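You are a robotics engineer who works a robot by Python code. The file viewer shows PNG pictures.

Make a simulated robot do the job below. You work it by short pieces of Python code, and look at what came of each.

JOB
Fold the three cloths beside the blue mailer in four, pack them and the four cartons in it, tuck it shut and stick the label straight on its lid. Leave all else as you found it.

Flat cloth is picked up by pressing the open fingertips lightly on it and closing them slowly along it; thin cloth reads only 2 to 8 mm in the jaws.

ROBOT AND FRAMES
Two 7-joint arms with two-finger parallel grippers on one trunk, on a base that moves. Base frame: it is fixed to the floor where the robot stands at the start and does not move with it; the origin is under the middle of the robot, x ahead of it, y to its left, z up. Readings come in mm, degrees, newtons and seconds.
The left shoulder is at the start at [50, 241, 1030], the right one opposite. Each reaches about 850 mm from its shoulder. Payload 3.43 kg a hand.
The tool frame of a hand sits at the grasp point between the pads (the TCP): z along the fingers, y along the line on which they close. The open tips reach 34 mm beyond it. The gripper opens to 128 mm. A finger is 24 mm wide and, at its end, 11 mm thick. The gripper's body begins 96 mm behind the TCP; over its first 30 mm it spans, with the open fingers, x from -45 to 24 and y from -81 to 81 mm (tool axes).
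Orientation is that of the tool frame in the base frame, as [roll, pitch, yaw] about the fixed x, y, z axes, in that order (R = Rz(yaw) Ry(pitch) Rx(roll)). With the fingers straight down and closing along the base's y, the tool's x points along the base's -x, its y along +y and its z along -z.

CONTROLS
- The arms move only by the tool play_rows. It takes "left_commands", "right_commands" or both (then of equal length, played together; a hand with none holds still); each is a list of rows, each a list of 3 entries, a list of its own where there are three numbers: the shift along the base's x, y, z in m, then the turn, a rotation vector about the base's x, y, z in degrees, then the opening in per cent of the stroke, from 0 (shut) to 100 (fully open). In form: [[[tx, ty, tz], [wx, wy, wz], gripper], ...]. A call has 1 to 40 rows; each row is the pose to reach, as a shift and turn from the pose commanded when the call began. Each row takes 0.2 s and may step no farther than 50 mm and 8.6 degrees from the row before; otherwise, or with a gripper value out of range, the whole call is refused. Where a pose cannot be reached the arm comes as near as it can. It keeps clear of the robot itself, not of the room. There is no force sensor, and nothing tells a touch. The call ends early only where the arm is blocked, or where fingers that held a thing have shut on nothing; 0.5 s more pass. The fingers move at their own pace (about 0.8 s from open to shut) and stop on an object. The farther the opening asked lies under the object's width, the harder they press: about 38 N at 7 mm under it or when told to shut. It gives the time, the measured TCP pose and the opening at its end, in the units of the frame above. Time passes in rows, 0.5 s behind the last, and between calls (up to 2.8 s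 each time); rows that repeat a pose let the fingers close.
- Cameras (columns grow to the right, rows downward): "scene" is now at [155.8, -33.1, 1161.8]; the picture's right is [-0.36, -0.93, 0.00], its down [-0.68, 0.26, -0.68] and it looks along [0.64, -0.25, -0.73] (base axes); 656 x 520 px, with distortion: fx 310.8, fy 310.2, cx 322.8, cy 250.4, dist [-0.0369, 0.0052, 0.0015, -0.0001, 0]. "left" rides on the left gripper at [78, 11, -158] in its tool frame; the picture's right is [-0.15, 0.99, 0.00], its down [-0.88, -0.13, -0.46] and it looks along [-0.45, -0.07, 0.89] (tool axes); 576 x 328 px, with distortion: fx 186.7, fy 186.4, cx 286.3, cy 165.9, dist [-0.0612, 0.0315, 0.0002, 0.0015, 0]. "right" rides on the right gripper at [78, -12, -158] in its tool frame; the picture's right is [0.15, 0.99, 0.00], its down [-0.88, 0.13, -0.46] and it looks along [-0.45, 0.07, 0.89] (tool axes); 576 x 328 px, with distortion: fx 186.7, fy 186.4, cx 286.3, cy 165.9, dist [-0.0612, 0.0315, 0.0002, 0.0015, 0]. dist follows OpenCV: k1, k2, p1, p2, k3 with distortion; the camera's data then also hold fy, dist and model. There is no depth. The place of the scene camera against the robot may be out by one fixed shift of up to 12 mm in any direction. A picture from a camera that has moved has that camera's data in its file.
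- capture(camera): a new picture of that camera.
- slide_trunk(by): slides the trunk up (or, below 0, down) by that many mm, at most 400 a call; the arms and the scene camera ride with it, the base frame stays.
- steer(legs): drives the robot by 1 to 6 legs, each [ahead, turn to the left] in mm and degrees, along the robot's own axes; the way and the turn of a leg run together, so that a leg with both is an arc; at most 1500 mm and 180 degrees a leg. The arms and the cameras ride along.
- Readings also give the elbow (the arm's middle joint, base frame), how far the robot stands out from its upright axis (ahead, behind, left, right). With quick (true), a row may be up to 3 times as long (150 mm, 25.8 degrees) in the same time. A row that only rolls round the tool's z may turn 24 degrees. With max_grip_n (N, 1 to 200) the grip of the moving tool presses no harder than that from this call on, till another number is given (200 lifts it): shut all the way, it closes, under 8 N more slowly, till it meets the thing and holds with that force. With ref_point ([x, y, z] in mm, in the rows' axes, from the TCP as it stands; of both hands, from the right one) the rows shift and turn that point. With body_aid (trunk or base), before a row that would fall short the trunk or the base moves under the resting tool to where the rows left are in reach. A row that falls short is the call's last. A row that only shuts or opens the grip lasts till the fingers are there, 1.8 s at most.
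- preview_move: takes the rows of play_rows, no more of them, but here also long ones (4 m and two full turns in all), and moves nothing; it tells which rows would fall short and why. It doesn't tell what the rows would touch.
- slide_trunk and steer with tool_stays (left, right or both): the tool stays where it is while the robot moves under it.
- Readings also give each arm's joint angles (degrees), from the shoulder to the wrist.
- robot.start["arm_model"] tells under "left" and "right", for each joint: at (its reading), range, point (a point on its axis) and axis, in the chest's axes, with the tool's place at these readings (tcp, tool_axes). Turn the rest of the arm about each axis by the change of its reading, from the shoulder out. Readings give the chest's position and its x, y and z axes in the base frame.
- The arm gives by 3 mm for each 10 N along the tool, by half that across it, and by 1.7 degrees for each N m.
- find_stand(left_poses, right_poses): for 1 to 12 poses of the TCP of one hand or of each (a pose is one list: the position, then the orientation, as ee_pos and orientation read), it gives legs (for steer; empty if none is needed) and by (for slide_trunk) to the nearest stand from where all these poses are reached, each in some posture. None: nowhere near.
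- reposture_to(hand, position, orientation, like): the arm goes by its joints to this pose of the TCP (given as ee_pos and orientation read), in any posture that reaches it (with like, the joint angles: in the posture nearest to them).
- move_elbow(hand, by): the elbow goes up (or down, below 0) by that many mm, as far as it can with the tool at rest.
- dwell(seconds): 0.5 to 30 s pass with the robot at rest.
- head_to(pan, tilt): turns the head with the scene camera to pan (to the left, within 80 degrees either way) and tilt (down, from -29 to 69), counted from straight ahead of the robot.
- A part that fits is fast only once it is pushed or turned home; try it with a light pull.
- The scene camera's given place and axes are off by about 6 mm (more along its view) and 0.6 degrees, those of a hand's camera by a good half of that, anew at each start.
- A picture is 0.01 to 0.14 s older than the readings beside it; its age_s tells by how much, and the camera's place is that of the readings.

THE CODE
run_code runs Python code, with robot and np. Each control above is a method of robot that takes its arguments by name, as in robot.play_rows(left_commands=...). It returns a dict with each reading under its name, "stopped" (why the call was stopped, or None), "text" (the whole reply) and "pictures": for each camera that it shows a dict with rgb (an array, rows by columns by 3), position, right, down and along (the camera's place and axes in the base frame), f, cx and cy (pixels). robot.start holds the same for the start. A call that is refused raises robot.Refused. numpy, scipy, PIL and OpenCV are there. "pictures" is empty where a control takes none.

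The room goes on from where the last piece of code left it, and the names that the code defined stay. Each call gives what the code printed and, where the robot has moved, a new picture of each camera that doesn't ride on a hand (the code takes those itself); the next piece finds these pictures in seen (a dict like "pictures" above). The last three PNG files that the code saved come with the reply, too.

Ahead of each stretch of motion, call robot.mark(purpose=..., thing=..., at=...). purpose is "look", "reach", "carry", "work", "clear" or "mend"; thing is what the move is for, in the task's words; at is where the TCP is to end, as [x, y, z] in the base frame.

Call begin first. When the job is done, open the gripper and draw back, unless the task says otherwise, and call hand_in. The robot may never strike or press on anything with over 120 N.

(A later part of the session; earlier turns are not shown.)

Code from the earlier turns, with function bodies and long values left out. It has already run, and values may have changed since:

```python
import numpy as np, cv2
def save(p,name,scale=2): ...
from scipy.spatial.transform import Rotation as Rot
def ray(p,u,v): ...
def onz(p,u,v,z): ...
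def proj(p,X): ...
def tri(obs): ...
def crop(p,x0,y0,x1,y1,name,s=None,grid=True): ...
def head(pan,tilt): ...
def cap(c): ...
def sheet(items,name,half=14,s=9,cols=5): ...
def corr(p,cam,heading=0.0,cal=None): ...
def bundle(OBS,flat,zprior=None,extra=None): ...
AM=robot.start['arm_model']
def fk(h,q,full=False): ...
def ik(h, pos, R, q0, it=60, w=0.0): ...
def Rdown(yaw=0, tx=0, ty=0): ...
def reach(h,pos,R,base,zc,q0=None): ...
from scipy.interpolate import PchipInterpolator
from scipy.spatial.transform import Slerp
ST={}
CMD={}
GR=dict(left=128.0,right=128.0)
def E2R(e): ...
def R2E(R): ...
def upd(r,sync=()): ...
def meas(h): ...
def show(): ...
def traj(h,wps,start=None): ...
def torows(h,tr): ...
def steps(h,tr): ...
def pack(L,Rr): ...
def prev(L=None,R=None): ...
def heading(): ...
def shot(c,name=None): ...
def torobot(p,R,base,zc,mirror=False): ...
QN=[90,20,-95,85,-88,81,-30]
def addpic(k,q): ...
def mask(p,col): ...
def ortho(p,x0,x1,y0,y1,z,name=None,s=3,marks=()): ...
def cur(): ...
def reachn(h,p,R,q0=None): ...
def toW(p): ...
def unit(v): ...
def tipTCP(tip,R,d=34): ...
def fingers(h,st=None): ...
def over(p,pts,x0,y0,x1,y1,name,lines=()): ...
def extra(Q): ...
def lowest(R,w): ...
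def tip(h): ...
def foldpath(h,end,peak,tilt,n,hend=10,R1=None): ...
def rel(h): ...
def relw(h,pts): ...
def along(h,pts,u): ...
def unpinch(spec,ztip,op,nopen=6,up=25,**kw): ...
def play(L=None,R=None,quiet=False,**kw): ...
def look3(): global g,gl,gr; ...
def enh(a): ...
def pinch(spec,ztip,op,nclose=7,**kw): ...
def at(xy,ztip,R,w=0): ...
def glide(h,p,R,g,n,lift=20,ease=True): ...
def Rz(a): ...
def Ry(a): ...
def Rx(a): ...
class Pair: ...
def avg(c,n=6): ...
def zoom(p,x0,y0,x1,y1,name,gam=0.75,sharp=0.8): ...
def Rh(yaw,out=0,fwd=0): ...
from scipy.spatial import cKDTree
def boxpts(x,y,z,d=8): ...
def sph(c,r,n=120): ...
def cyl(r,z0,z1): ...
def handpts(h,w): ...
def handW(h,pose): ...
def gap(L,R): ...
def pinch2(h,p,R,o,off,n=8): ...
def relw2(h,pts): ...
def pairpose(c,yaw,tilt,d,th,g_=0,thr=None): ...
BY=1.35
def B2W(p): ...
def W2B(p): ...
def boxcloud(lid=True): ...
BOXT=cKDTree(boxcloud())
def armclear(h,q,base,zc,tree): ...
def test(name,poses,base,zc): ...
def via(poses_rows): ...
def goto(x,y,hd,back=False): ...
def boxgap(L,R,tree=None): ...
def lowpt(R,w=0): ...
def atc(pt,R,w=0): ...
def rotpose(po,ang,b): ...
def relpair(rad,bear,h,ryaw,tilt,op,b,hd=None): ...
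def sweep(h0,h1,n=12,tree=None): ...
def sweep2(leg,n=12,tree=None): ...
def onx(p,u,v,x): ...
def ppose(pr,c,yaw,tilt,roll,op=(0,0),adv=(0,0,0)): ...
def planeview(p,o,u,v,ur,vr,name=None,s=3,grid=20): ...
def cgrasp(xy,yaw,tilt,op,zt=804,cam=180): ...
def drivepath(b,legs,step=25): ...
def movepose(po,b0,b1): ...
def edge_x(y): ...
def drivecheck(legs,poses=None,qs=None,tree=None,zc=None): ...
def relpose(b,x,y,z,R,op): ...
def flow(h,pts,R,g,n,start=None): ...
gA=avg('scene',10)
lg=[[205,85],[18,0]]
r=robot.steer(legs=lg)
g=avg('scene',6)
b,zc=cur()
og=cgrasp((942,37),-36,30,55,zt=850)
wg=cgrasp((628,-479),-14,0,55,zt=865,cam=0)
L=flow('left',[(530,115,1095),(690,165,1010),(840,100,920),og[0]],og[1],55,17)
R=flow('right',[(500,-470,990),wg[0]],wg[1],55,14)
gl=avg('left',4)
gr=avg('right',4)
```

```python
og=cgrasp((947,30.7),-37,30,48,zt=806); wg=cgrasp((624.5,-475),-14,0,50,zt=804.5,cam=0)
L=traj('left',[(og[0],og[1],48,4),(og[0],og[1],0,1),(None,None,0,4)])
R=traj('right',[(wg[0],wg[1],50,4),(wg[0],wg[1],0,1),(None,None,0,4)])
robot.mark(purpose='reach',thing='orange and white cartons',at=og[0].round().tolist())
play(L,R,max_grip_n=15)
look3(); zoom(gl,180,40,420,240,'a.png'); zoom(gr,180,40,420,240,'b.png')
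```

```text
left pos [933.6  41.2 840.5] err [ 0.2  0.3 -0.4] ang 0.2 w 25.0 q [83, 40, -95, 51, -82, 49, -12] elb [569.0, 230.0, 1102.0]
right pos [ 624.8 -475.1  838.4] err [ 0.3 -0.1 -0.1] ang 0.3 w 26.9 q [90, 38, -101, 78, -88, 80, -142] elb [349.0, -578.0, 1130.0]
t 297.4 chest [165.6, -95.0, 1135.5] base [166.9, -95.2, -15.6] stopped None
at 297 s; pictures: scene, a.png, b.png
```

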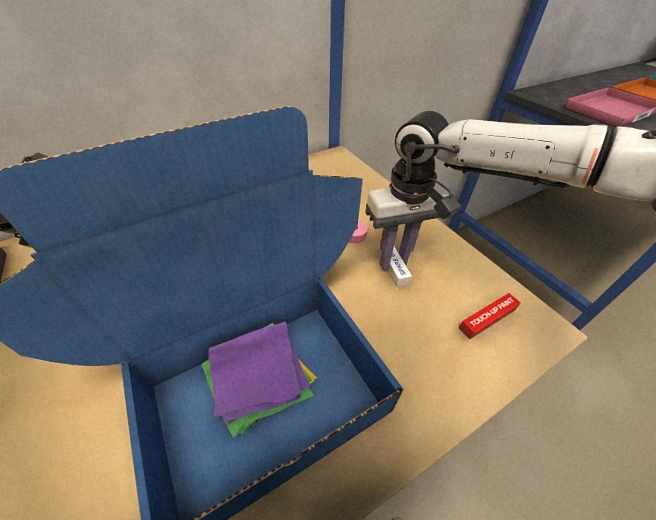

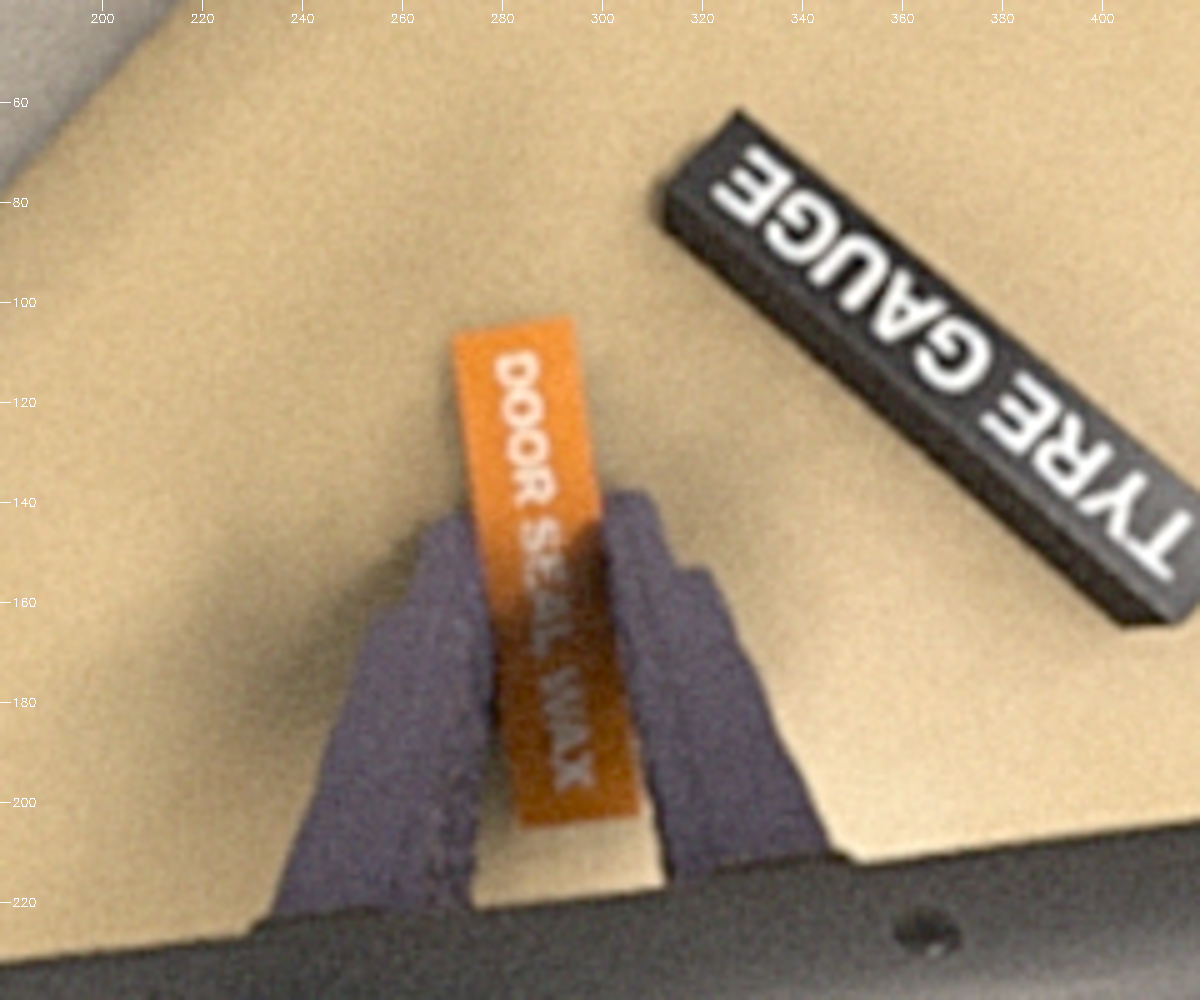

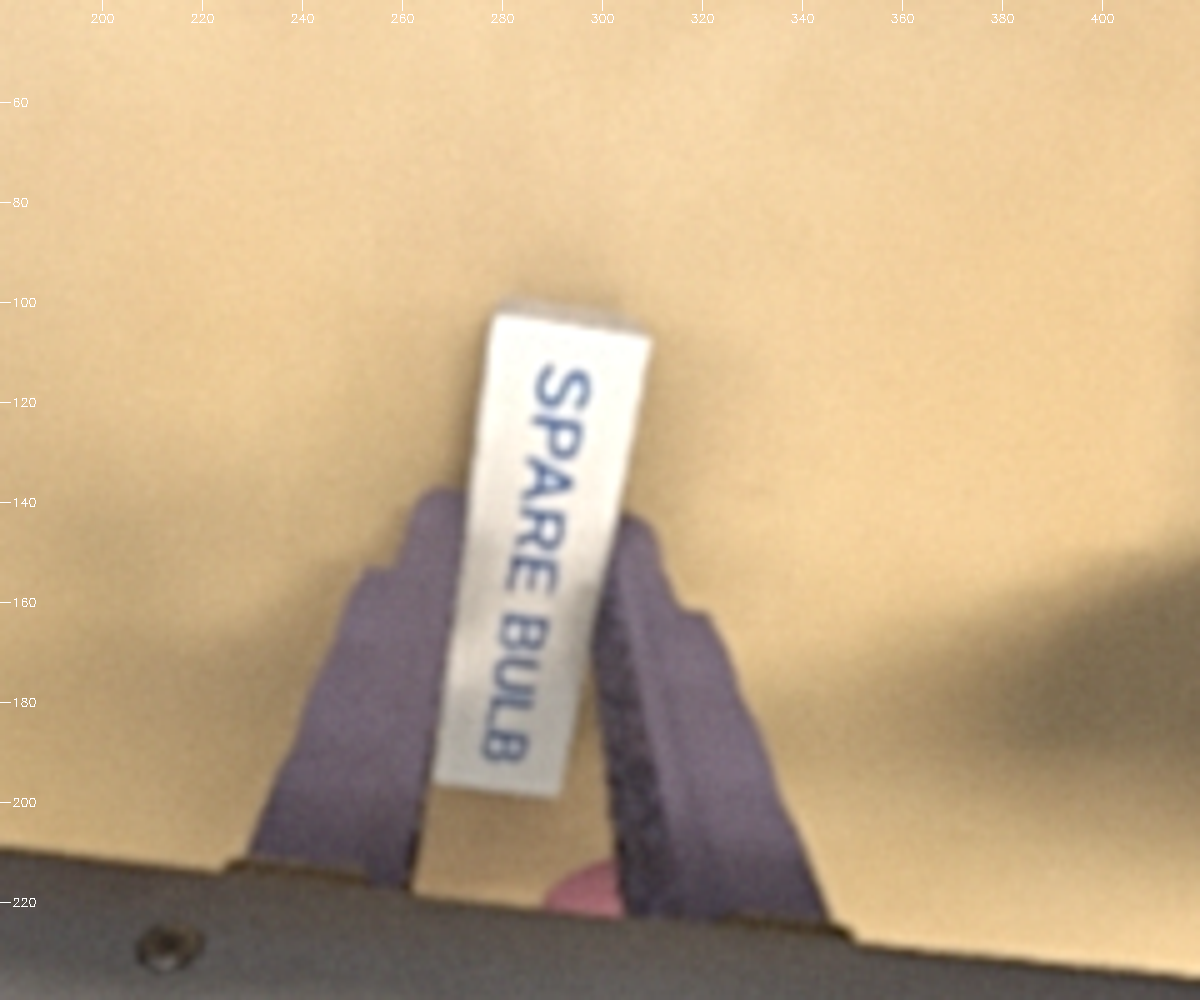

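```python
def flow(h,pts,R,g,n,start=None,r0=0,r1=1,g0f=0,g1f=1):
    """smooth path through pts with even speed (eased ends); the turn runs over the part r0..r1 of the time, the opening over g0f..g1f"""
    p0,R0=start[:2] if start else CMD[h]; g0=start[2] if start else GR[h]
    P_=np.array([p0]+[np.array(p,float) for p in pts]); d=np.r_[0,np.cumsum(np.linalg.norm(np.diff(P_,axis=0),axis=1)+1e-6)]
    f=PchipInterpolator(d/d[-1],P_) if len(P_)>2 else (lambda s:P_[0]+(P_[1]-P_[0])*s)
    sl=Slerp([0,1],Rot.from_matrix([R0,R]));out=[]
    for k in range(1,n+1):
        u=k/n; s=0.6*u+0.4*(0.5-0.5*np.cos(np.pi*u))
        out.append((np.array(f(min(s,1))),sl(float(np.clip((u-r0)/(r1-r0),0,1))).as_matrix(),g0+(g-g0)*float(np.clip((u-g0f)/(g1f-g0f),0,1))))
    return out
Rw=Rdown(BY)
R=flow('right',[(612,-474,885),(545,-440,950),(517,-340,962),(519,-262,945),(520,-254,895),(520,-254,852)],Rw,0,15,r0=0.1,r1=0.7)
R+=traj('right',[((520,-254,842),Rw,0,2)],start=R[-1])
Ro=Rz(BY-90)@Ry(-30)@Rdown(180)
L=flow('left',[(915,55,885),(760,160,945),(590,175,975),(505,110,975)],Ro,0,17,r0=0.1)
print(boxgap(L,R),gap(L,R)); prev(L,R)
b,zc=cur()
for i in range(0,17,2): test(str(i),(L[i],R[i]),b,zc)
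```

```text
[[185, 180, 176, 167, 153, 145, 135, 118, 104, 103, 98, 87, 87, 83, 74, 72, 79], [31, 29, 28, 24, 17, 29, 33, 36, 38, 35, 31, 25, 21, 20, 20, 20, 20]] [452, 457, 467, 479, 490, 493, 479, 451, 416, 377, 356, 339, 327, 313, 295, 277, 260]
rows 17 {'left': (np.float64(39.8), np.float64(3.4)), 'right': (np.float64(39.8), np.float64(1.7))}
every row is in reach
0          | l [80, 42, -84, 56, -91, 55, -10] e0/0 arm93 hand185 ch999 | r [89, 39, -97, 80, -89, 83, -141] e0/0 arm65 hand31 ch515
2          | l [82, 49, -83, 65, -89, 59, -12] e0/0 arm115 hand176 ch999 | r [95, 42, -97, 86, -86, 87, -141] e0/0 arm73 hand28 ch493
4          | l [83, 61, -81, 76, -84, 63, -19] e0/0 arm154 hand153 ch999 | r [101, 48, -97, 100, -83, 90, -136] e0/0 arm89 hand17 ch438
6          | l [83, 74, -80, 89, -79, 66, -27] e0/0 arm180 hand135 ch999 | r [104, 46, -97, 109, -80, 90, -129] e0/0 arm89 hand33 ch376
8          | l [83, 86, -79, 101, -74, 69, -33] e0/0 arm191 hand104 ch999 | r [106, 37, -97, 112, -77, 88, -120] e0/0 arm56 hand38 ch298
10         | l [84, 97, -77, 114, -69, 72, -38] e0/0 arm194 hand98 ch999 | r [104, 26, -97, 110, -78, 85, -114] e0/0 arm40 hand31 ch284
12         | l [84, 107, -76, 123, -64, 74, -44] e0/0 arm209 hand87 ch999 | r [98, 24, -99, 110, -86, 82, -112] e0/0 arm38 hand21 ch282
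14         | l [84, 110, -76, 132, -61, 74, -46] e0/0 arm190 hand74 ch999 | r [92, 24, -101, 110, -92, 80, -112] e0/0 arm40 hand20 ch282
16         | l [85, 108, -75, 139, -61, 73, -43] e0/0 arm167 hand79 ch999 | r [91, 24, -102, 109, -93, 79, -112] e0/0 arm37 hand20 ch282
at 297 s; pictures: scene
```

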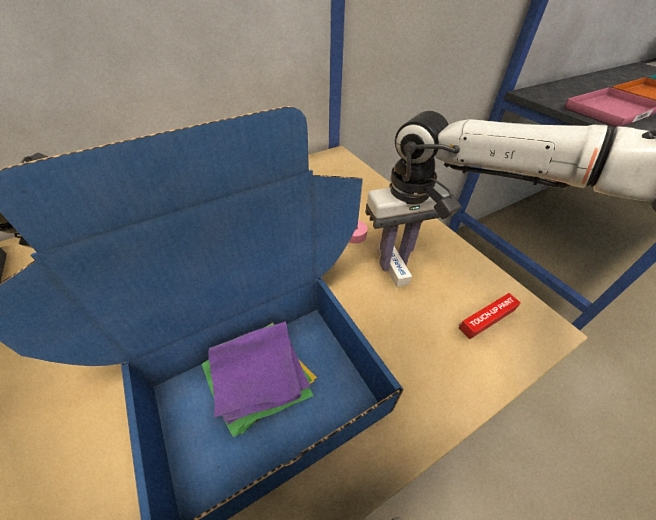

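```python
R=flow('right',[(610,-476,885),(535,-445,950),(515,-340,962),(519,-262,945),(520,-254,895),(520,-254,852)],Rw,0,15,r0=0.1,r1=0.7)
R+=traj('right',[((520,-254,842),Rw,0,2)],start=R[-1])
L=flow('left',[(915,55,885),(760,165,945),(600,180,975),(520,135,975)],Ro,0,17,r0=0.1)
robot.mark(purpose='carry',thing='white carton (right hand), orange carton (left hand)',at=[520,-254,842])
play(L,R)
look3(); zoom(gr,150,0,450,240,'a.png'); zoom(gl,150,0,450,240,'b.png')
```

```text
left pos [520.  135.  974.4] err [ 0.   0.  -0.6] ang 0.3 w 25.0 q [97, 109, -86, 134, -62, 79, -48] elb [283.0, 434.0, 1127.0]
right pos [ 520.1 -254.1  841.4] err [ 0.1 -0.1 -0.6] ang 0.1 w 26.9 q [92, 24, -103, 109, -92, 78, -112] elb [400.0, -522.0, 1142.0]
t 301.4 chest [165.7, -95.0, 1135.5] base [166.9, -95.2, -15.6] stopped None
at 301 s; pictures: scene, a.png, b.png
```

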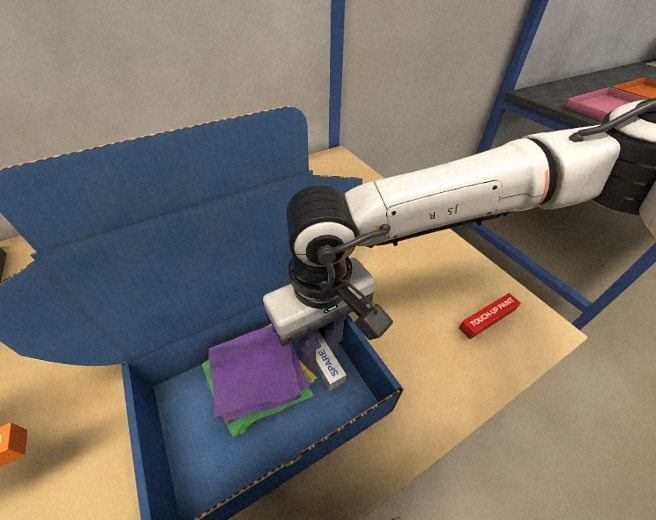

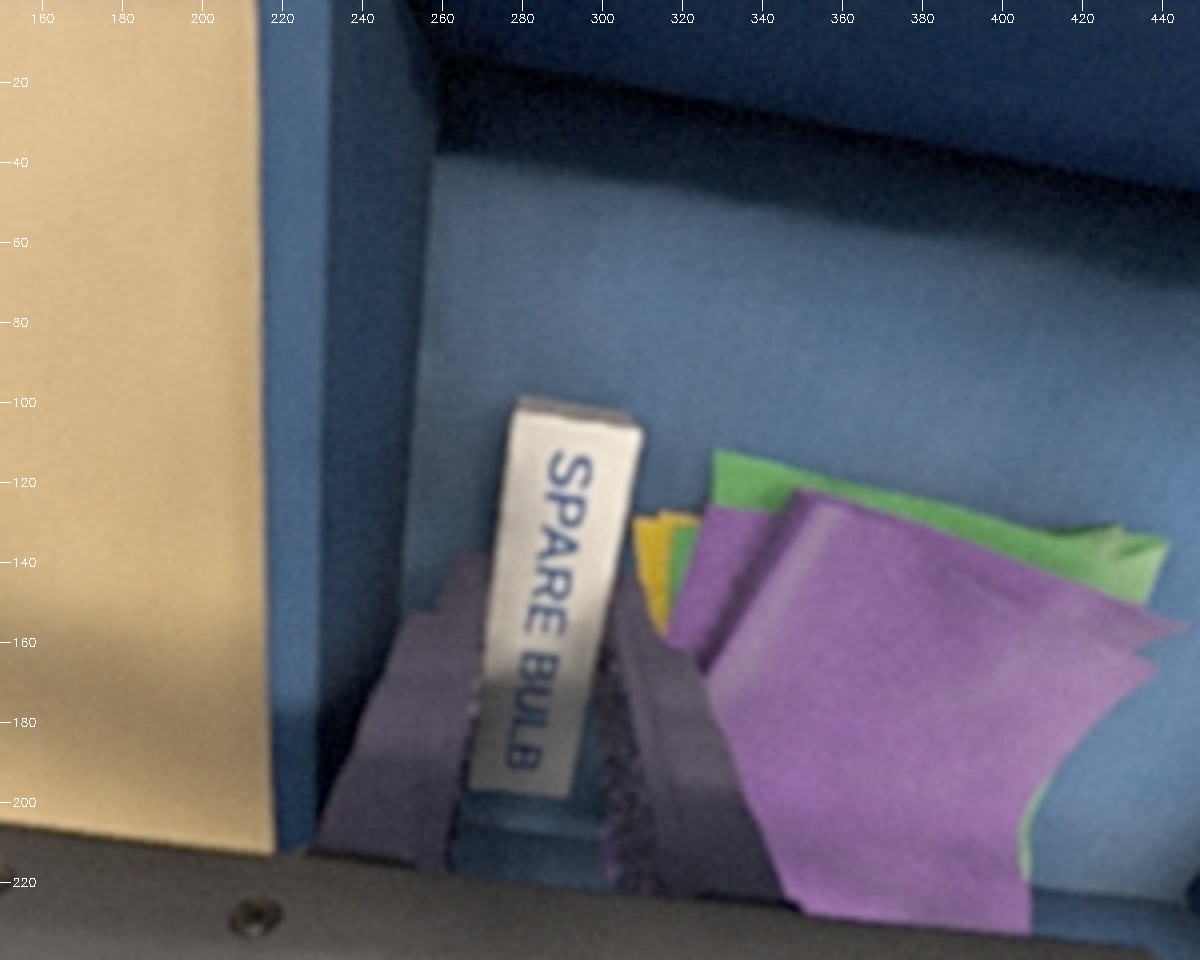

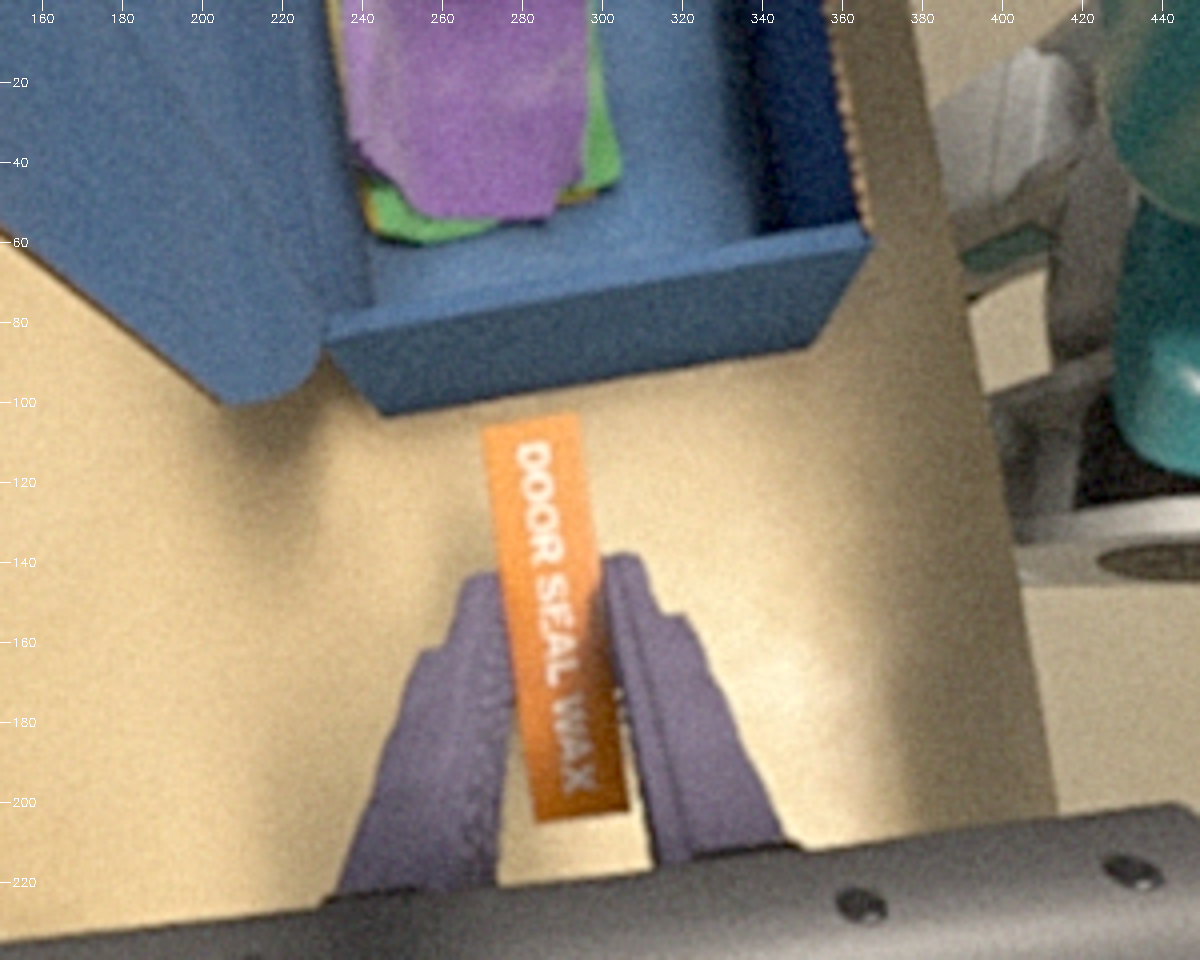

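```python
g=avg('scene',6)
zoom(g,180,300,350,450,'a.png',gam=0.6)
ortho(g,400,500,-640,-470,821,'b.png',s=6)
print('TL',tri([(gr,438,167),(g,215,416),(gl,286.5,53.5)]))
print('TR',tri([(gr,348,122),(g,301,394)]))
print('BL',tri([(gl,237,35),(g,209,347)]))
```

```text
TL (array([508.2, -84.4, 819. ]), [1.8, 1.6, 1.2])
TR (array([ 476.3, -201.4,  826.8]), [1.3, 1.3])
BL (array([ 590.9, -107.8,  854.5]), [0.3, 0.3])
at 301 s; pictures: a.png, b.png
```

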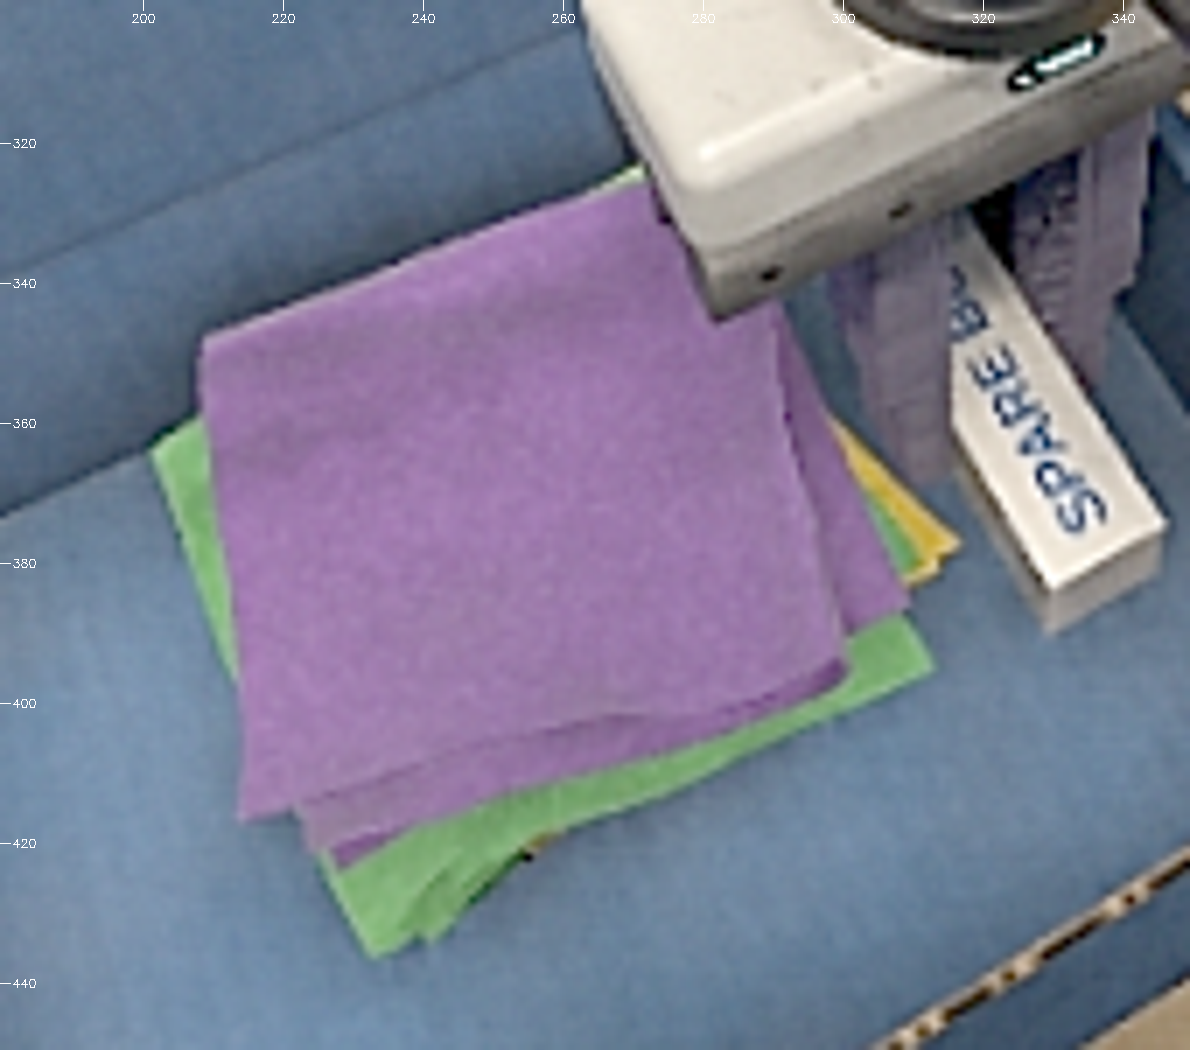

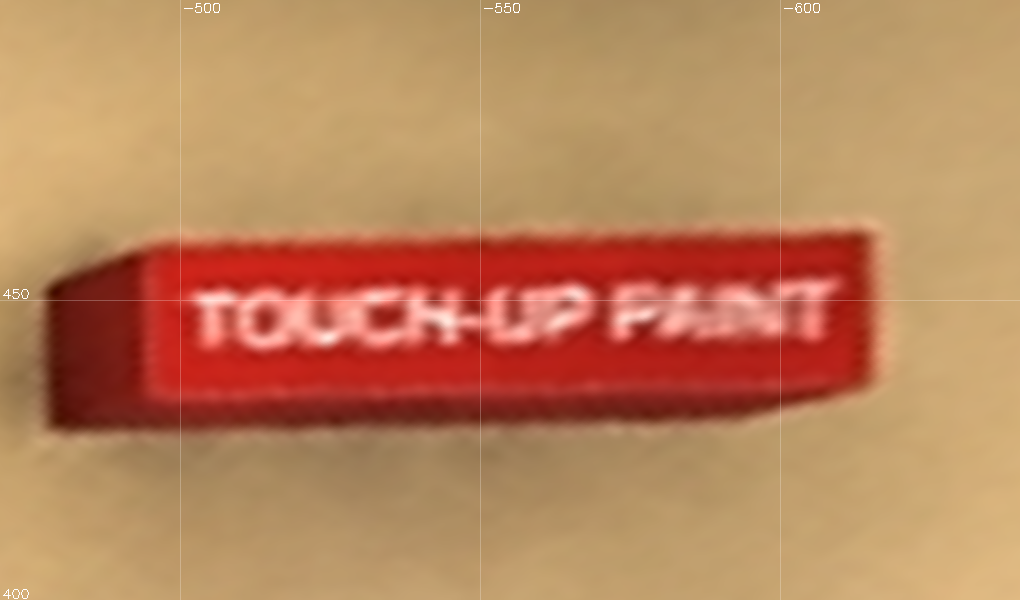

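```python
def hold(h,n,g=None): return [(CMD[h][0].copy(),CMD[h][1],GR[h] if g is None else g)]*n
rg=cgrasp((447.3,-555),-88.8,0,50,zt=860,cam=0)
R=hold('right',3,36); R+=flow('right',[(520,-255,890),(505,-285,950),(470,-420,955),(450,-530,920),rg[0]],rg[1],50,16,start=R[-1],r0=0.2,g0f=0.3)
Tt=Rz(BY)@Ry(-12)@Rz(-BY); Ro2=Tt@Ro
def opos(x,y,zb,T_,off): return np.array([x,y,zb])+T_@Rz(BY)@np.array(off)
pe=opos(547,-157,830,Tt,(0,12.7,40.9)); print(pe)
L=hold('left',6); L+=flow('left',[(515,0,975),(525,-120,945),pe+[-3,0,35],pe],Ro2,0,13,start=L[-1],r1=0.6)
print(boxgap(L,R),gap(L,R)); prev(L,R)
for i in range(6,19,2): test(str(i),(L[i],R[i]),b,zc)
```

```text
[ 538.19956317 -144.50386767  870.00623687]
[[77, 77, 77, 77, 77, 77, 68, 62, 40, 16, 13, 14, 15, 14, 16, 11, 7, 4, 4], [4, 4, 4, 4, 3, 6, 11, 29, 32, 33, 45, 60, 68, 92, 110, 128, 147, 165, 173]] [285, 285, 285, 285, 286, 291, 288, 286, 282, 284, 290, 295, 292, 280, 275, 273, 276, 285, 293]
rows 19 {'left': (np.float64(35.0), np.float64(1.5)), 'right': (np.float64(34.8), np.float64(7.0))}
left hand would fall short: row 10, 11, 12, 13, 14, 15, 16 (row 10: joint 4 at its end (1 is at the shoulder); short by 17.0 mm and 1.0 degrees; another posture of the arm reaches the last pose; with body_aid the robot looks for a place from which the rows are in reach)
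6          | l [85, 108, -75, 137, -62, 73, -46] e0/0 arm171 hand68 ch999 | r [103, 27, -98, 112, -80, 84, -108] e0/0 arm45 hand11 ch277
8          | l [87, 101, -76, 143, -69, 68, -33] e1/0 arm139 hand40 ch999 | r [106, 35, -97, 116, -78, 86, -97] e0/0 arm65 hand32 ch268
10         | l [89, 88, -76, 143, -80, 66, -15] e31/4 arm108 hand13 ch246 | r [106, 47, -97, 120, -79, 88, -91] e0/0 arm102 hand45 ch270
12         | l [90, 70, -80, 143, -95, 66, 5] e32/5 arm81 hand15 ch209 | r [105, 59, -96, 121, -80, 92, -87] e0/0 arm141 hand68 ch286
14         | l [89, 54, -85, 143, -107, 67, 17] e0/0 arm68 hand16 ch219 | r [101, 68, -94, 119, -84, 93, -84] e0/0 arm170 hand110 ch999
16         | l [83, 47, -89, 137, -117, 66, 19] e0/0 arm32 hand7 ch237 | r [95, 73, -92, 116, -87, 92, -78] e0/0 arm190 hand147 ch999
18         | l [75, 47, -90, 135, -125, 64, 17] e0/0 arm29 hand4 ch241 | r [90, 75, -91, 113, -90, 89, -69] e0/0 arm204 hand173 ch999
at 301 s; pictures: scene
```

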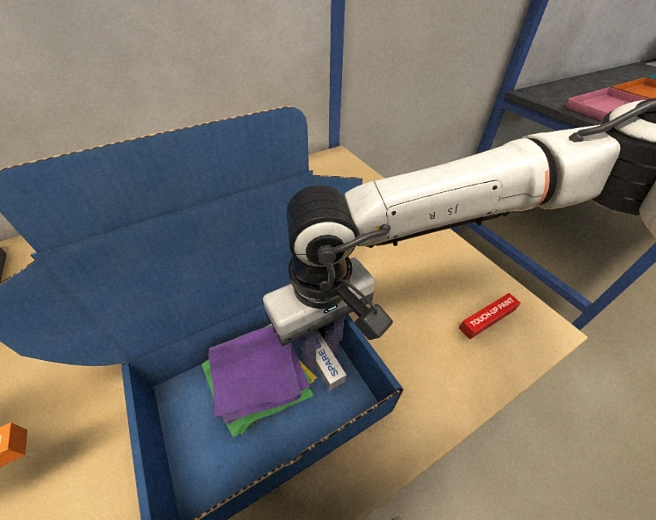

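```python
pe=opos(537,-157,829,Tt,(0,12.7,40.9)); print(pe)
L=hold('left',3); L+=flow('left',[(507,60,1040),(505,-30,1050),(510,-120,990),pe+[-3,0,40],pe],Ro2,0,16,start=L[-1],r0=0.45,r1=0.85)
print(boxgap(L,R),gap(L,R)); prev(L,R)
for i in range(4,19,2): test(str(i),(L[i],None),b,zc)
```

```text
[ 528.19956317 -144.50386767  869.00623687]
[[77, 77, 77, 73, 71, 67, 62, 54, 43, 29, 18, 20, 21, 22, 20, 17, 15, 13, 13], [4, 4, 4, 4, 3, 6, 11, 29, 32, 33, 45, 60, 68, 92, 110, 128, 147, 165, 173]] [285, 285, 285, 273, 259, 244, 231, 221, 209, 206, 212, 220, 235, 250, 255, 263, 274, 283, 291]
rows 19 {'left': (np.float64(35.4), np.float64(1.9)), 'right': (np.float64(34.8), np.float64(7.0))}
every row is in reach
4          | l [89, 105, -71, 136, -57, 79, -40] e0/0 arm181 hand71 ch999
6          | l [95, 96, -68, 138, -56, 81, -27] e0/0 arm176 hand62 ch999
8          | l [100, 82, -70, 139, -60, 78, -12] e0/0 arm151 hand43 ch265
10         | l [102, 68, -74, 139, -68, 74, 2] e0/0 arm112 hand18 ch214
12         | l [98, 55, -80, 140, -86, 69, 13] e0/0 arm78 hand21 ch222
14         | l [91, 49, -85, 140, -103, 67, 19] e0/0 arm62 hand20 ch227
16         | l [82, 46, -89, 139, -119, 67, 21] e0/0 arm37 hand15 ch229
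18         | l [74, 46, -90, 137, -127, 65, 19] e0/0 arm36 hand13 ch231
at 301 s; pictures: scene
```

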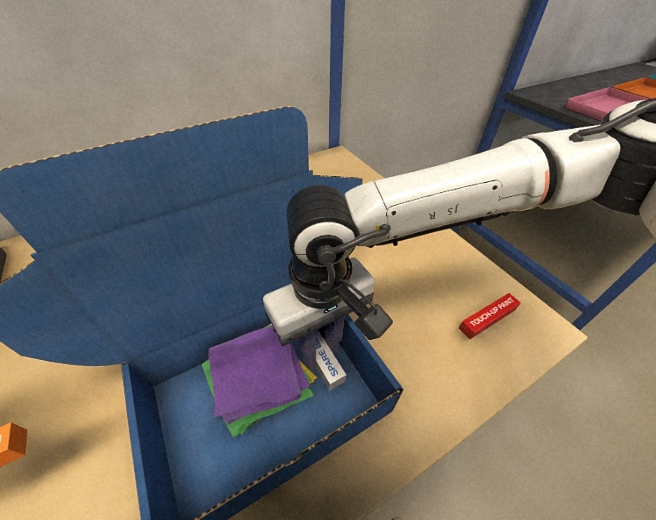

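```python
R=hold('right',3,34); R+=flow('right',[(520,-253,892),(505,-283,952),(470,-420,955),(450,-530,920),rg[0]],rg[1],50,16,start=R[-1],r0=0.2,g0f=0.3)
robot.mark(purpose='carry',thing='orange carton',at=pe.round().tolist())
play(L,R)
look3(); zoom(gl,150,0,450,240,'a.png'); ortho(gr,400,500,-640,-470,821,'b.png',s=6)
```

```text
left pos [ 528.4 -144.7  868.3] err [ 0.2 -0.2 -0.7] ang 0.2 w 25.0 q [84, 46, -100, 137, -126, 60, 24] elb [557.0, 261.0, 1106.0]
right pos [ 447.  -555.1  893.8] err [-0.3 -0.1 -0.2] ang 0.2 w 48.9 q [103, 75, -105, 114, -88, 86, -69] elb [162.0, -651.0, 1149.0]
t 305.9 chest [165.5, -95.0, 1131.7] base [166.9, -95.2, -15.6] stopped None
at 306 s; pictures: scene, a.png, b.png
```

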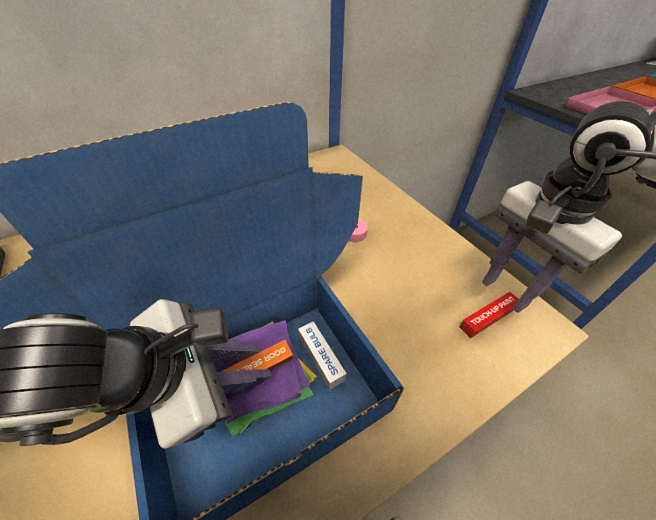

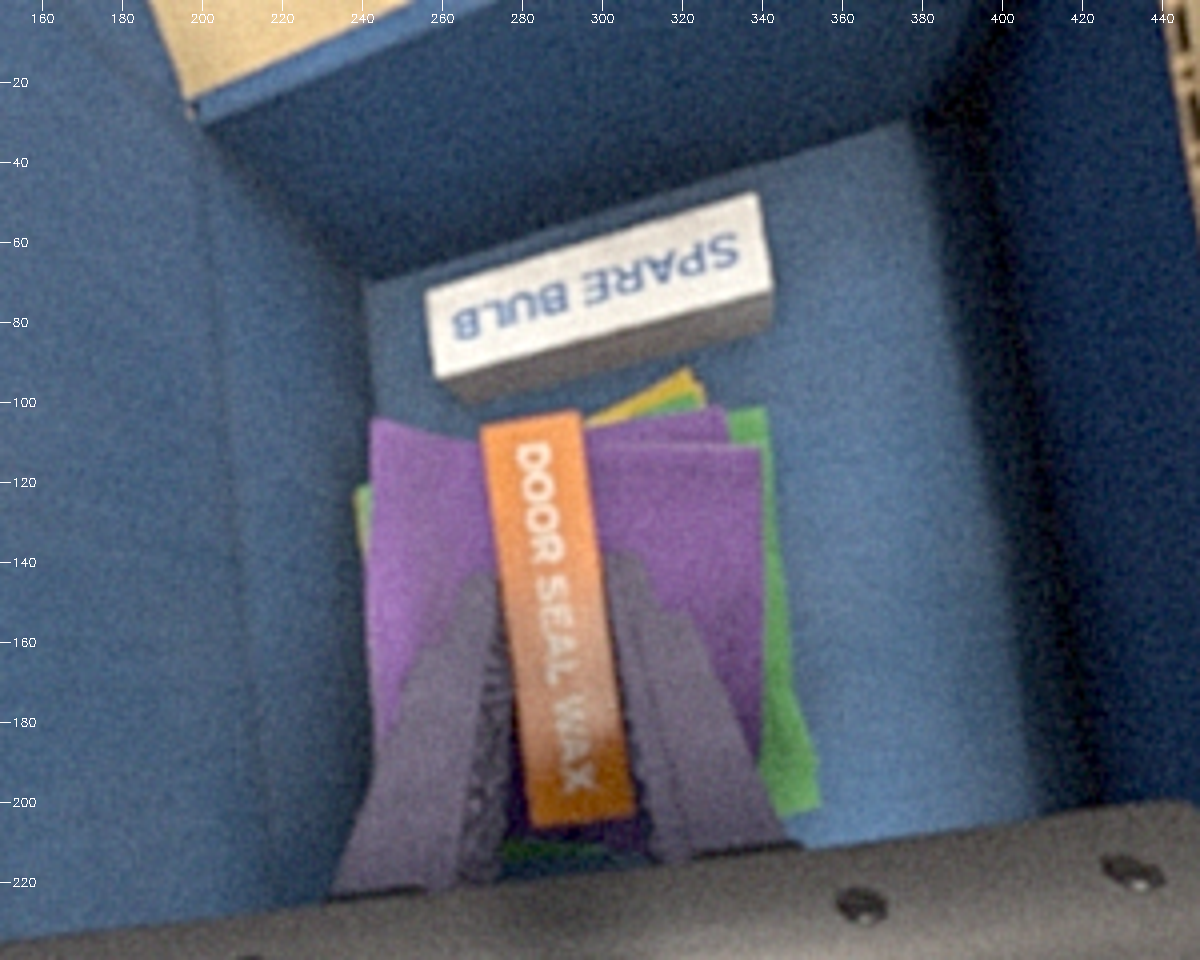

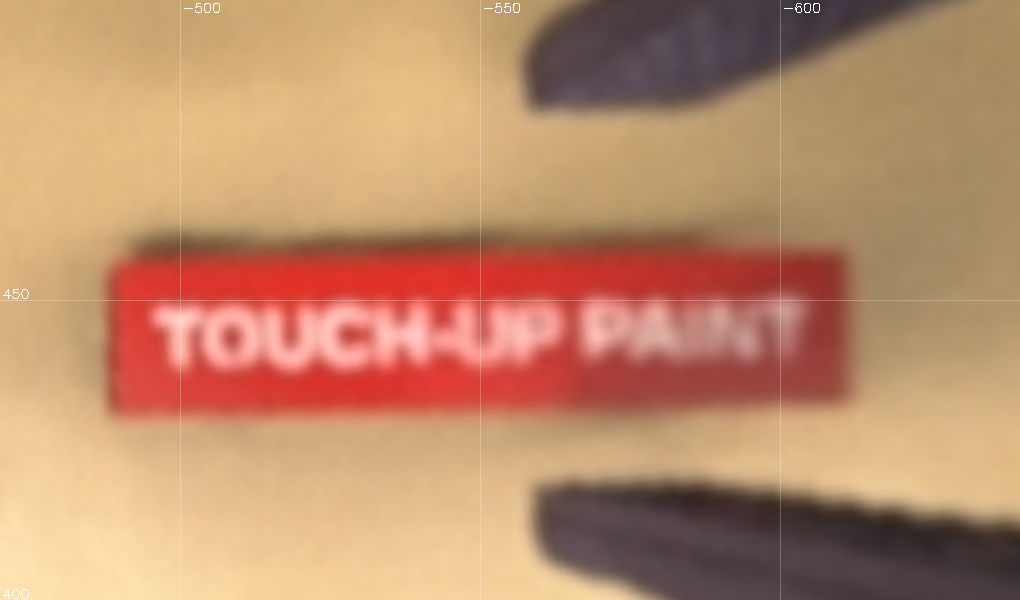

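```python
b,zc=cur()
for x_ in (895,915):
  for yw in (2,-8,-16):
    for t in (15,22,30):
        test(f'{x_} {yw} {t}',(cgrasp((x_,-59),yw,t,50,zt=806),None),b,zc)
```

```text
895 2 15   | l [86, 19, -94, 44, -100, 72, 46] e0/0 arm-14 hand166 ch576
895 2 22   | l [86, 24, -96, 58, -108, 68, 57] e0/0 arm-4 hand135 ch543
895 2 30   | l [85, 29, -98, 70, -119, 65, 68] e0/0 arm0 hand101 ch509
895 -8 15  | l [85, 21, -93, 46, -98, 71, 35] e0/0 arm-8 hand167 ch581
895 -8 22  | l [85, 27, -95, 60, -106, 66, 46] e0/0 arm7 hand136 ch547
895 -8 30  | l [84, 32, -96, 72, -117, 61, 57] e0/0 arm9 hand102 ch510
895 -16 15 | l [85, 22, -92, 47, -97, 70, 26] e0/0 arm-3 hand169 ch590
895 -16 22 | l [84, 29, -93, 61, -104, 64, 36] e0/0 arm14 hand139 ch561
895 -16 30 | l [82, 35, -94, 73, -115, 58, 46] e0/0 arm21 hand107 ch530
915 2 15   | l [85, 13, -93, 31, -98, 71, 38] e0/0 arm-38 hand186 ch598
915 2 22   | l [85, 21, -95, 50, -106, 67, 51] e0/0 arm-11 hand155 ch563
915 2 30   | l [85, 26, -98, 63, -117, 63, 64] e0/0 arm-2 hand121 ch528
915 -8 15  | l [85, 15, -92, 34, -97, 70, 28] e0/0 arm-29 hand187 ch605
915 -8 22  | l [84, 24, -94, 52, -104, 65, 40] e0/0 arm1 hand156 ch569
915 -8 30  | l [84, 30, -96, 65, -115, 59, 52] e0/0 arm13 hand122 ch531
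915 -16 15 | l [84, 17, -91, 34, -95, 70, 19] e0/0 arm-21 hand189 ch618
915 -16 22 | l [84, 26, -92, 52, -102, 63, 30] e0/0 arm11 hand159 ch586
915 -16 30 | l [82, 32, -93, 66, -112, 57, 41] e0/0 arm21 hand127 ch552
at 306 s; pictures: none, as the robot has not moved
```

```python
def swivel(h,pos,R,base,zc,q,dang):
    """turn the elbow about the shoulder-wrist line, then polish by IK"""
    Rb=Rz(base[2]); p=Rb.T@(np.array(pos)-[base[0],base[1],zc]); Rl=Rb.T@R; q=np.array(q,float); rg=np.array(AM[h]['range'])
    _,_,pts,_=fk(h,q,True); ax=pts[5]-pts[1]; ax/=np.linalg.norm(ax)
    tgt=pts[1]+Rot.from_rotvec(ax*np.radians(dang)).apply(pts[3]-pts[1])
    def res(q):
        pp,Rc,pts,_=fk(h,q,True); return np.r_[pp-p,300*Rot.from_matrix(Rl@Rc.T).as_rotvec(),0.05*(pts[3]-tgt)]
    from scipy.optimize import least_squares
    s=least_squares(res,np.clip(q,rg[:,0]+1.1,rg[:,1]-1.1),bounds=(rg[:,0]+1,rg[:,1]-1)); _,_,pts,_=fk(h,s.x,True)
    return s.x,np.linalg.norm(s.fun[:6]),pts[3]@Rb.T+[base[0],base[1],zc]
for yw,t in ((-8,30),(-16,30),(-24,30)):
    po=cgrasp((900,-59),yw,t,50,zt=806)
    for z_ in (zc,zc+50):
        q=reach('left',po[0],po[1],b,z_,QN)[0]
        print(yw,t,z_,[(d,armclear('left',qq,b,z_,BOXT),e.round().tolist()) for d in (-20,0,20,40) for qq,er_,e in [swivel('left',po[0],po[1],b,z_,q,d)]])
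print(armclear('left',np.array([83,40,-95,51,-82,49,-12.]),b,zc,BOXT))
```

```text
-8 30 1131.7 [(-20, 5, [571.0, 188.0, 1046.0]), (0, 11, [581.0, 190.0, 1101.0]), (20, 13, [585.0, 174.0, 1154.0]), (40, 21, [582.0, 141.0, 1198.0])]
-8 30 1181.7 [(-20, 0, [565.0, 181.0, 1076.0]), (0, 7, [579.0, 181.0, 1126.0]), (20, 17, [587.0, 164.0, 1175.0]), (40, 30, [588.0, 131.0, 1216.0])]
-16 30 1131.7 [(-20, 15, [567.0, 200.0, 1043.0]), (0, 21, [578.0, 203.0, 1098.0]), (20, 21, [582.0, 188.0, 1151.0]), (40, 25, [581.0, 156.0, 1197.0])]
-16 30 1181.7 [(-20, 8, [560.0, 192.0, 1068.0]), (0, 16, [575.0, 195.0, 1119.0]), (20, 23, [584.0, 179.0, 1169.0]), (40, 32, [587.0, 148.0, 1213.0])]
-24 30 1131.7 [(-20, 24, [563.0, 207.0, 1036.0]), (0, 31, [574.0, 213.0, 1090.0]), (20, 30, [580.0, 200.0, 1145.0]), (40, 31, [580.0, 170.0, 1192.0])]
-24 30 1181.7 [(-20, 18, [557.0, 200.0, 1066.0]), (0, 26, [572.0, 204.0, 1116.0]), (20, 31, [582.0, 191.0, 1166.0]), (40, 37, [586.0, 161.0, 1210.0])]
89
at 306 s; pictures: none, as the robot has not moved
```

```python
from matplotlib.path import Path as MP
```

```text
Traceback (most recent call last):
  File "code132", line 1, in <module>
    from matplotlib.path import Path as MP
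ModuleNotFoundError: No module named 'matplotlib'
at 306 s; pictures: none, as the robot has not moved
```

```python
WING=np.array([(0,2),(14,3),(25,10),(40,27),(62,60),(73,85),(73,166),(0,191)],np.float32)
WP=np.array([(u,r) for u in np.r_[0:73:5,73] for r in range(2,192,4) if cv2.pointPolygonTest(WING,(float(u),float(r)),False)>=0],float)
HX,HZ,LL,LW,FL,FW=202.,86.,200.,138.,76.,132.5
def lidframe(phi):
    f=np.radians(phi); return np.array([-np.cos(f),0,np.sin(f)]),np.array([-np.sin(f),0,-np.cos(f)])   # radial, inward normal (box axes)
def wingpt(s,phi,beta,u,r,n=0):
    er,en=lidframe(phi); ey=np.array([0,s,0.]); B=np.radians(beta)
    d=np.cos(B)*ey+np.sin(B)*en; nn=-np.sin(B)*ey+np.cos(B)*en
    return np.array([HX,s*LW,HZ])+np.multiply.outer(r,er)+np.multiply.outer(u,d)+np.multiply.outer(n,nn)
def flappt(phi,gam,s_,y,n=0):
    er,en=lidframe(phi); G=np.radians(gam); d=np.cos(G)*er+np.sin(G)*en; nn=-np.sin(G)*er+np.cos(G)*en
    return np.array([HX,0,HZ])+LL*er+np.multiply.outer(s_,d)+np.multiply.outer(y,[0,1,0])+np.multiply.outer(n,nn)
def lidcloud(phi=90,bl=0,br=0,gam=0,parts='lwf'):
    er,en=lidframe(phi); P_=[]
    if 'l' in parts:
        r,y=[a.ravel() for a in np.meshgrid(np.linspace(0,LL,41),np.linspace(-LW,LW,56))]; P_.append(np.array([HX,0,HZ])+np.outer(r,er)+np.outer(y,[0,1,0]))
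    if 'w' in parts: P_+=[wingpt(1,phi,bl,WP[:,0],WP[:,1]),wingpt(-1,phi,br,WP[:,0],WP[:,1])]
    if 'f' in parts:
        s_,y=[a.ravel() for a in np.meshgrid(np.linspace(0,FL,16),np.linspace(-FW,FW,54))]; P_.append(flappt(phi,gam,s_,y))
    return B2W(np.vstack(P_))
BASEC=boxcloud(False)
def btree(*a,**k): return cKDTree(np.vstack([BASEC,lidcloud(*a,**k)]))
BOXT=btree()
p0=CMD['left'][0]; Rl=CMD['left'][1]
L=traj('left',[(p0+[0,0,-5],Rl,0,1),(None,None,34,1),(None,None,34,2)])
L[1]=(L[1][0],L[1][1],34)
bg=cgrasp((903,-59),-9,30,56,zt=850)
L+=flow('left',[p0+[-3,3,35],(510,-120,990),(505,-30,1050),(507,60,1040),(560,150,1010),(720,150,970),(850,10,915),bg[0]],bg[1],56,25,start=L[-1],r0=0.35,r1=0.95,g0f=0.2)
L1=flow('left',[p0+[-3,3,35],(510,-120,990),(505,-30,1050),(507,60,1040)],Ro,40,9,start=L[3],r0=0.25,r1=0.7,g0f=0.3)
L2=flow('left',[(570,150,1010),(720,150,970),(850,10,915),bg[0]],bg[1],56,15,start=L1[-1],r0=0.15)
L=L[:4]+L1+L2
rg=cgrasp((444.6,-550),-88.8,0,48,zt=804.5,cam=0)
R=traj('right',[(rg[0],rg[1],48,4),(rg[0],rg[1],0,1),(None,None,0,6)])
R+=flow('right',[(445,-548,885),(470,-440,958),(500,-250,965),(515,-90,962),(518,-57,935),(518,-57,890)],Rdown(BY),0,17,start=R[-1],r0=0.1,r1=0.8)
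print(boxgap(L,R),gap(L,R)); prev(L,R)
for i in range(4,len(L),2): test(str(i),(L[i],R[min(i,len(R)-1)]),b,zc)
```

```text
[[14, 14, 14, 14, 16, 19, 24, 25, 23, 23, 52, 55, 53, 46, 47, 62, 70, 55, 69, 82, 91, 93, 87, 106, 105, 106, 108, 114], [179, 179, 179, 177, 177, 177, 177, 177, 177, 177, 177, 178, 178, 157, 124, 93, 67, 53, 46, 45, 48, 49, 45, 41, 37, 28, 27, 22]] [289, 288, 288, 289, 294, 303, 298, 305, 337, 379, 415, 448, 475, 496, 506, 503, 481, 438, 403, 362, 323, 267, 218, 182, 164, 148, 144, 143]
rows 28 {'left': (np.float64(47.6), np.float64(6.2)), 'right': (np.float64(46.1), np.float64(7.6))}
every row is in reach
4          | l [79, 47, -89, 138, -121, 66, 20] e0/0 arm48 hand16 ch229 | r [82, 75, -91, 114, -96, 82, -68] e0/0 arm205 hand177 ch999
6          | l [93, 49, -85, 141, -102, 68, 19] e0/0 arm76 hand24 ch222 | r [82, 75, -91, 114, -96, 82, -68] e0/0 arm205 hand177 ch999
8          | l [102, 61, -76, 139, -76, 72, 8] e0/0 arm100 hand23 ch215 | r [82, 75, -91, 114, -96, 82, -68] e0/0 arm205 hand177 ch999
10         | l [101, 79, -71, 138, -60, 78, -9] e0/0 arm145 hand52 ch220 | r [82, 75, -91, 114, -96, 82, -68] e0/0 arm205 hand177 ch999
12         | l [97, 93, -68, 138, -56, 82, -24] e0/0 arm190 hand53 ch999 | r [90, 75, -91, 115, -91, 89, -69] e0/0 arm210 hand178 ch999
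14         | l [91, 102, -69, 131, -56, 84, -40] e0/0 arm215 hand47 ch999 | r [100, 69, -94, 118, -84, 93, -76] e0/0 arm191 hand124 ch999
16         | l [88, 103, -72, 125, -61, 80, -38] e0/0 arm218 hand70 ch999 | r [106, 56, -97, 120, -79, 92, -77] e0/0 arm145 hand67 ch289
18         | l [88, 93, -76, 115, -71, 73, -28] e0/0 arm198 hand69 ch999 | r [108, 41, -97, 118, -76, 88, -79] e0/0 arm87 hand46 ch271
20         | l [86, 83, -79, 104, -80, 68, -17] e0/0 arm181 hand91 ch999 | r [109, 24, -97, 113, -74, 84, -83] e0/0 arm68 hand48 ch254
22         | l [86, 68, -82, 97, -94, 64, 5] e0/0 arm132 hand87 ch999 | r [109, 8, -96, 103, -72, 83, -92] e0/0 arm56 hand45 ch240
24         | l [87, 52, -87, 88, -105, 63, 27] e0/0 arm83 hand105 ch999 | r [108, -5, -95, 92, -72, 83, -102] e0/0 arm46 hand37 ch232
26         | l [88, 39, -93, 77, -112, 63, 45] e0/0 arm51 hand108 ch573 | r [102, -10, -96, 88, -78, 82, -100] e0/0 arm36 hand27 ch227
at 306 s; pictures: scene
```

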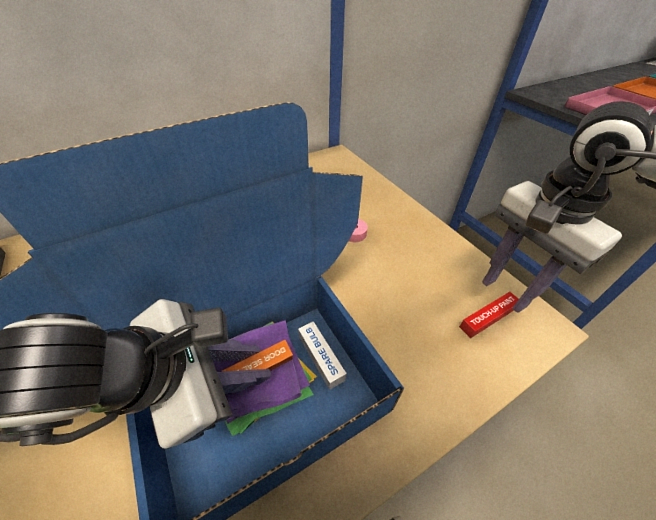

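```python
robot.mark(purpose='reach',thing='red carton (right hand); left hand leaves the orange carton',at=rg[0].round().tolist())
play(L[:11],R[:11])
assert 22<ST['right_width']<29
robot.mark(purpose='carry',thing='red carton (right hand); left hand reaches for the black carton',at=[518,-57,890])
play(L[11:],R[11:])
look3(); zoom(gr,150,0,450,240,'a.png'); ortho(gl,820,1040,-160,60,822,'b.png',s=4)
```

```text
left pos [ 5.0550e+02 -5.0000e-01  1.0499e+03] err [0.3 0.1 0.3] ang 0.2 w 37.0 q [103, 80, -73, 139, -61, 77, -10] elb [430.0, 394.0, 1159.0]
right pos [ 444.7 -550.1  838. ] err [ 0.1 -0.1 -0.5] ang 0.2 w 25.0 q [95, 74, -108, 113, -94, 78, -68] elb [169.0, -651.0, 1140.0]
t 308.7 chest [165.6, -95.0, 1137.1] base [166.9, -95.2, -15.6] stopped None
left pos [886.  -56.6 884.6] err [-0.2 -0.3 -0.3] ang 0.3 w 56.1 q [88, 32, -96, 71, -113, 64, 53] elb [582.0, 193.0, 1125.0]
right pos [517.5 -56.6 889.2] err [-0.5  0.4 -0.8] ang 0.3 w 25.0 q [97, -11, -98, 88, -83, 81, -99] elb [457.0, -348.0, 1168.0]
t 312.5 chest [165.5, -94.8, 1135.0] base [166.9, -95.2, -15.6] stopped None
at 312 s; pictures: scene, a.png, b.png
```

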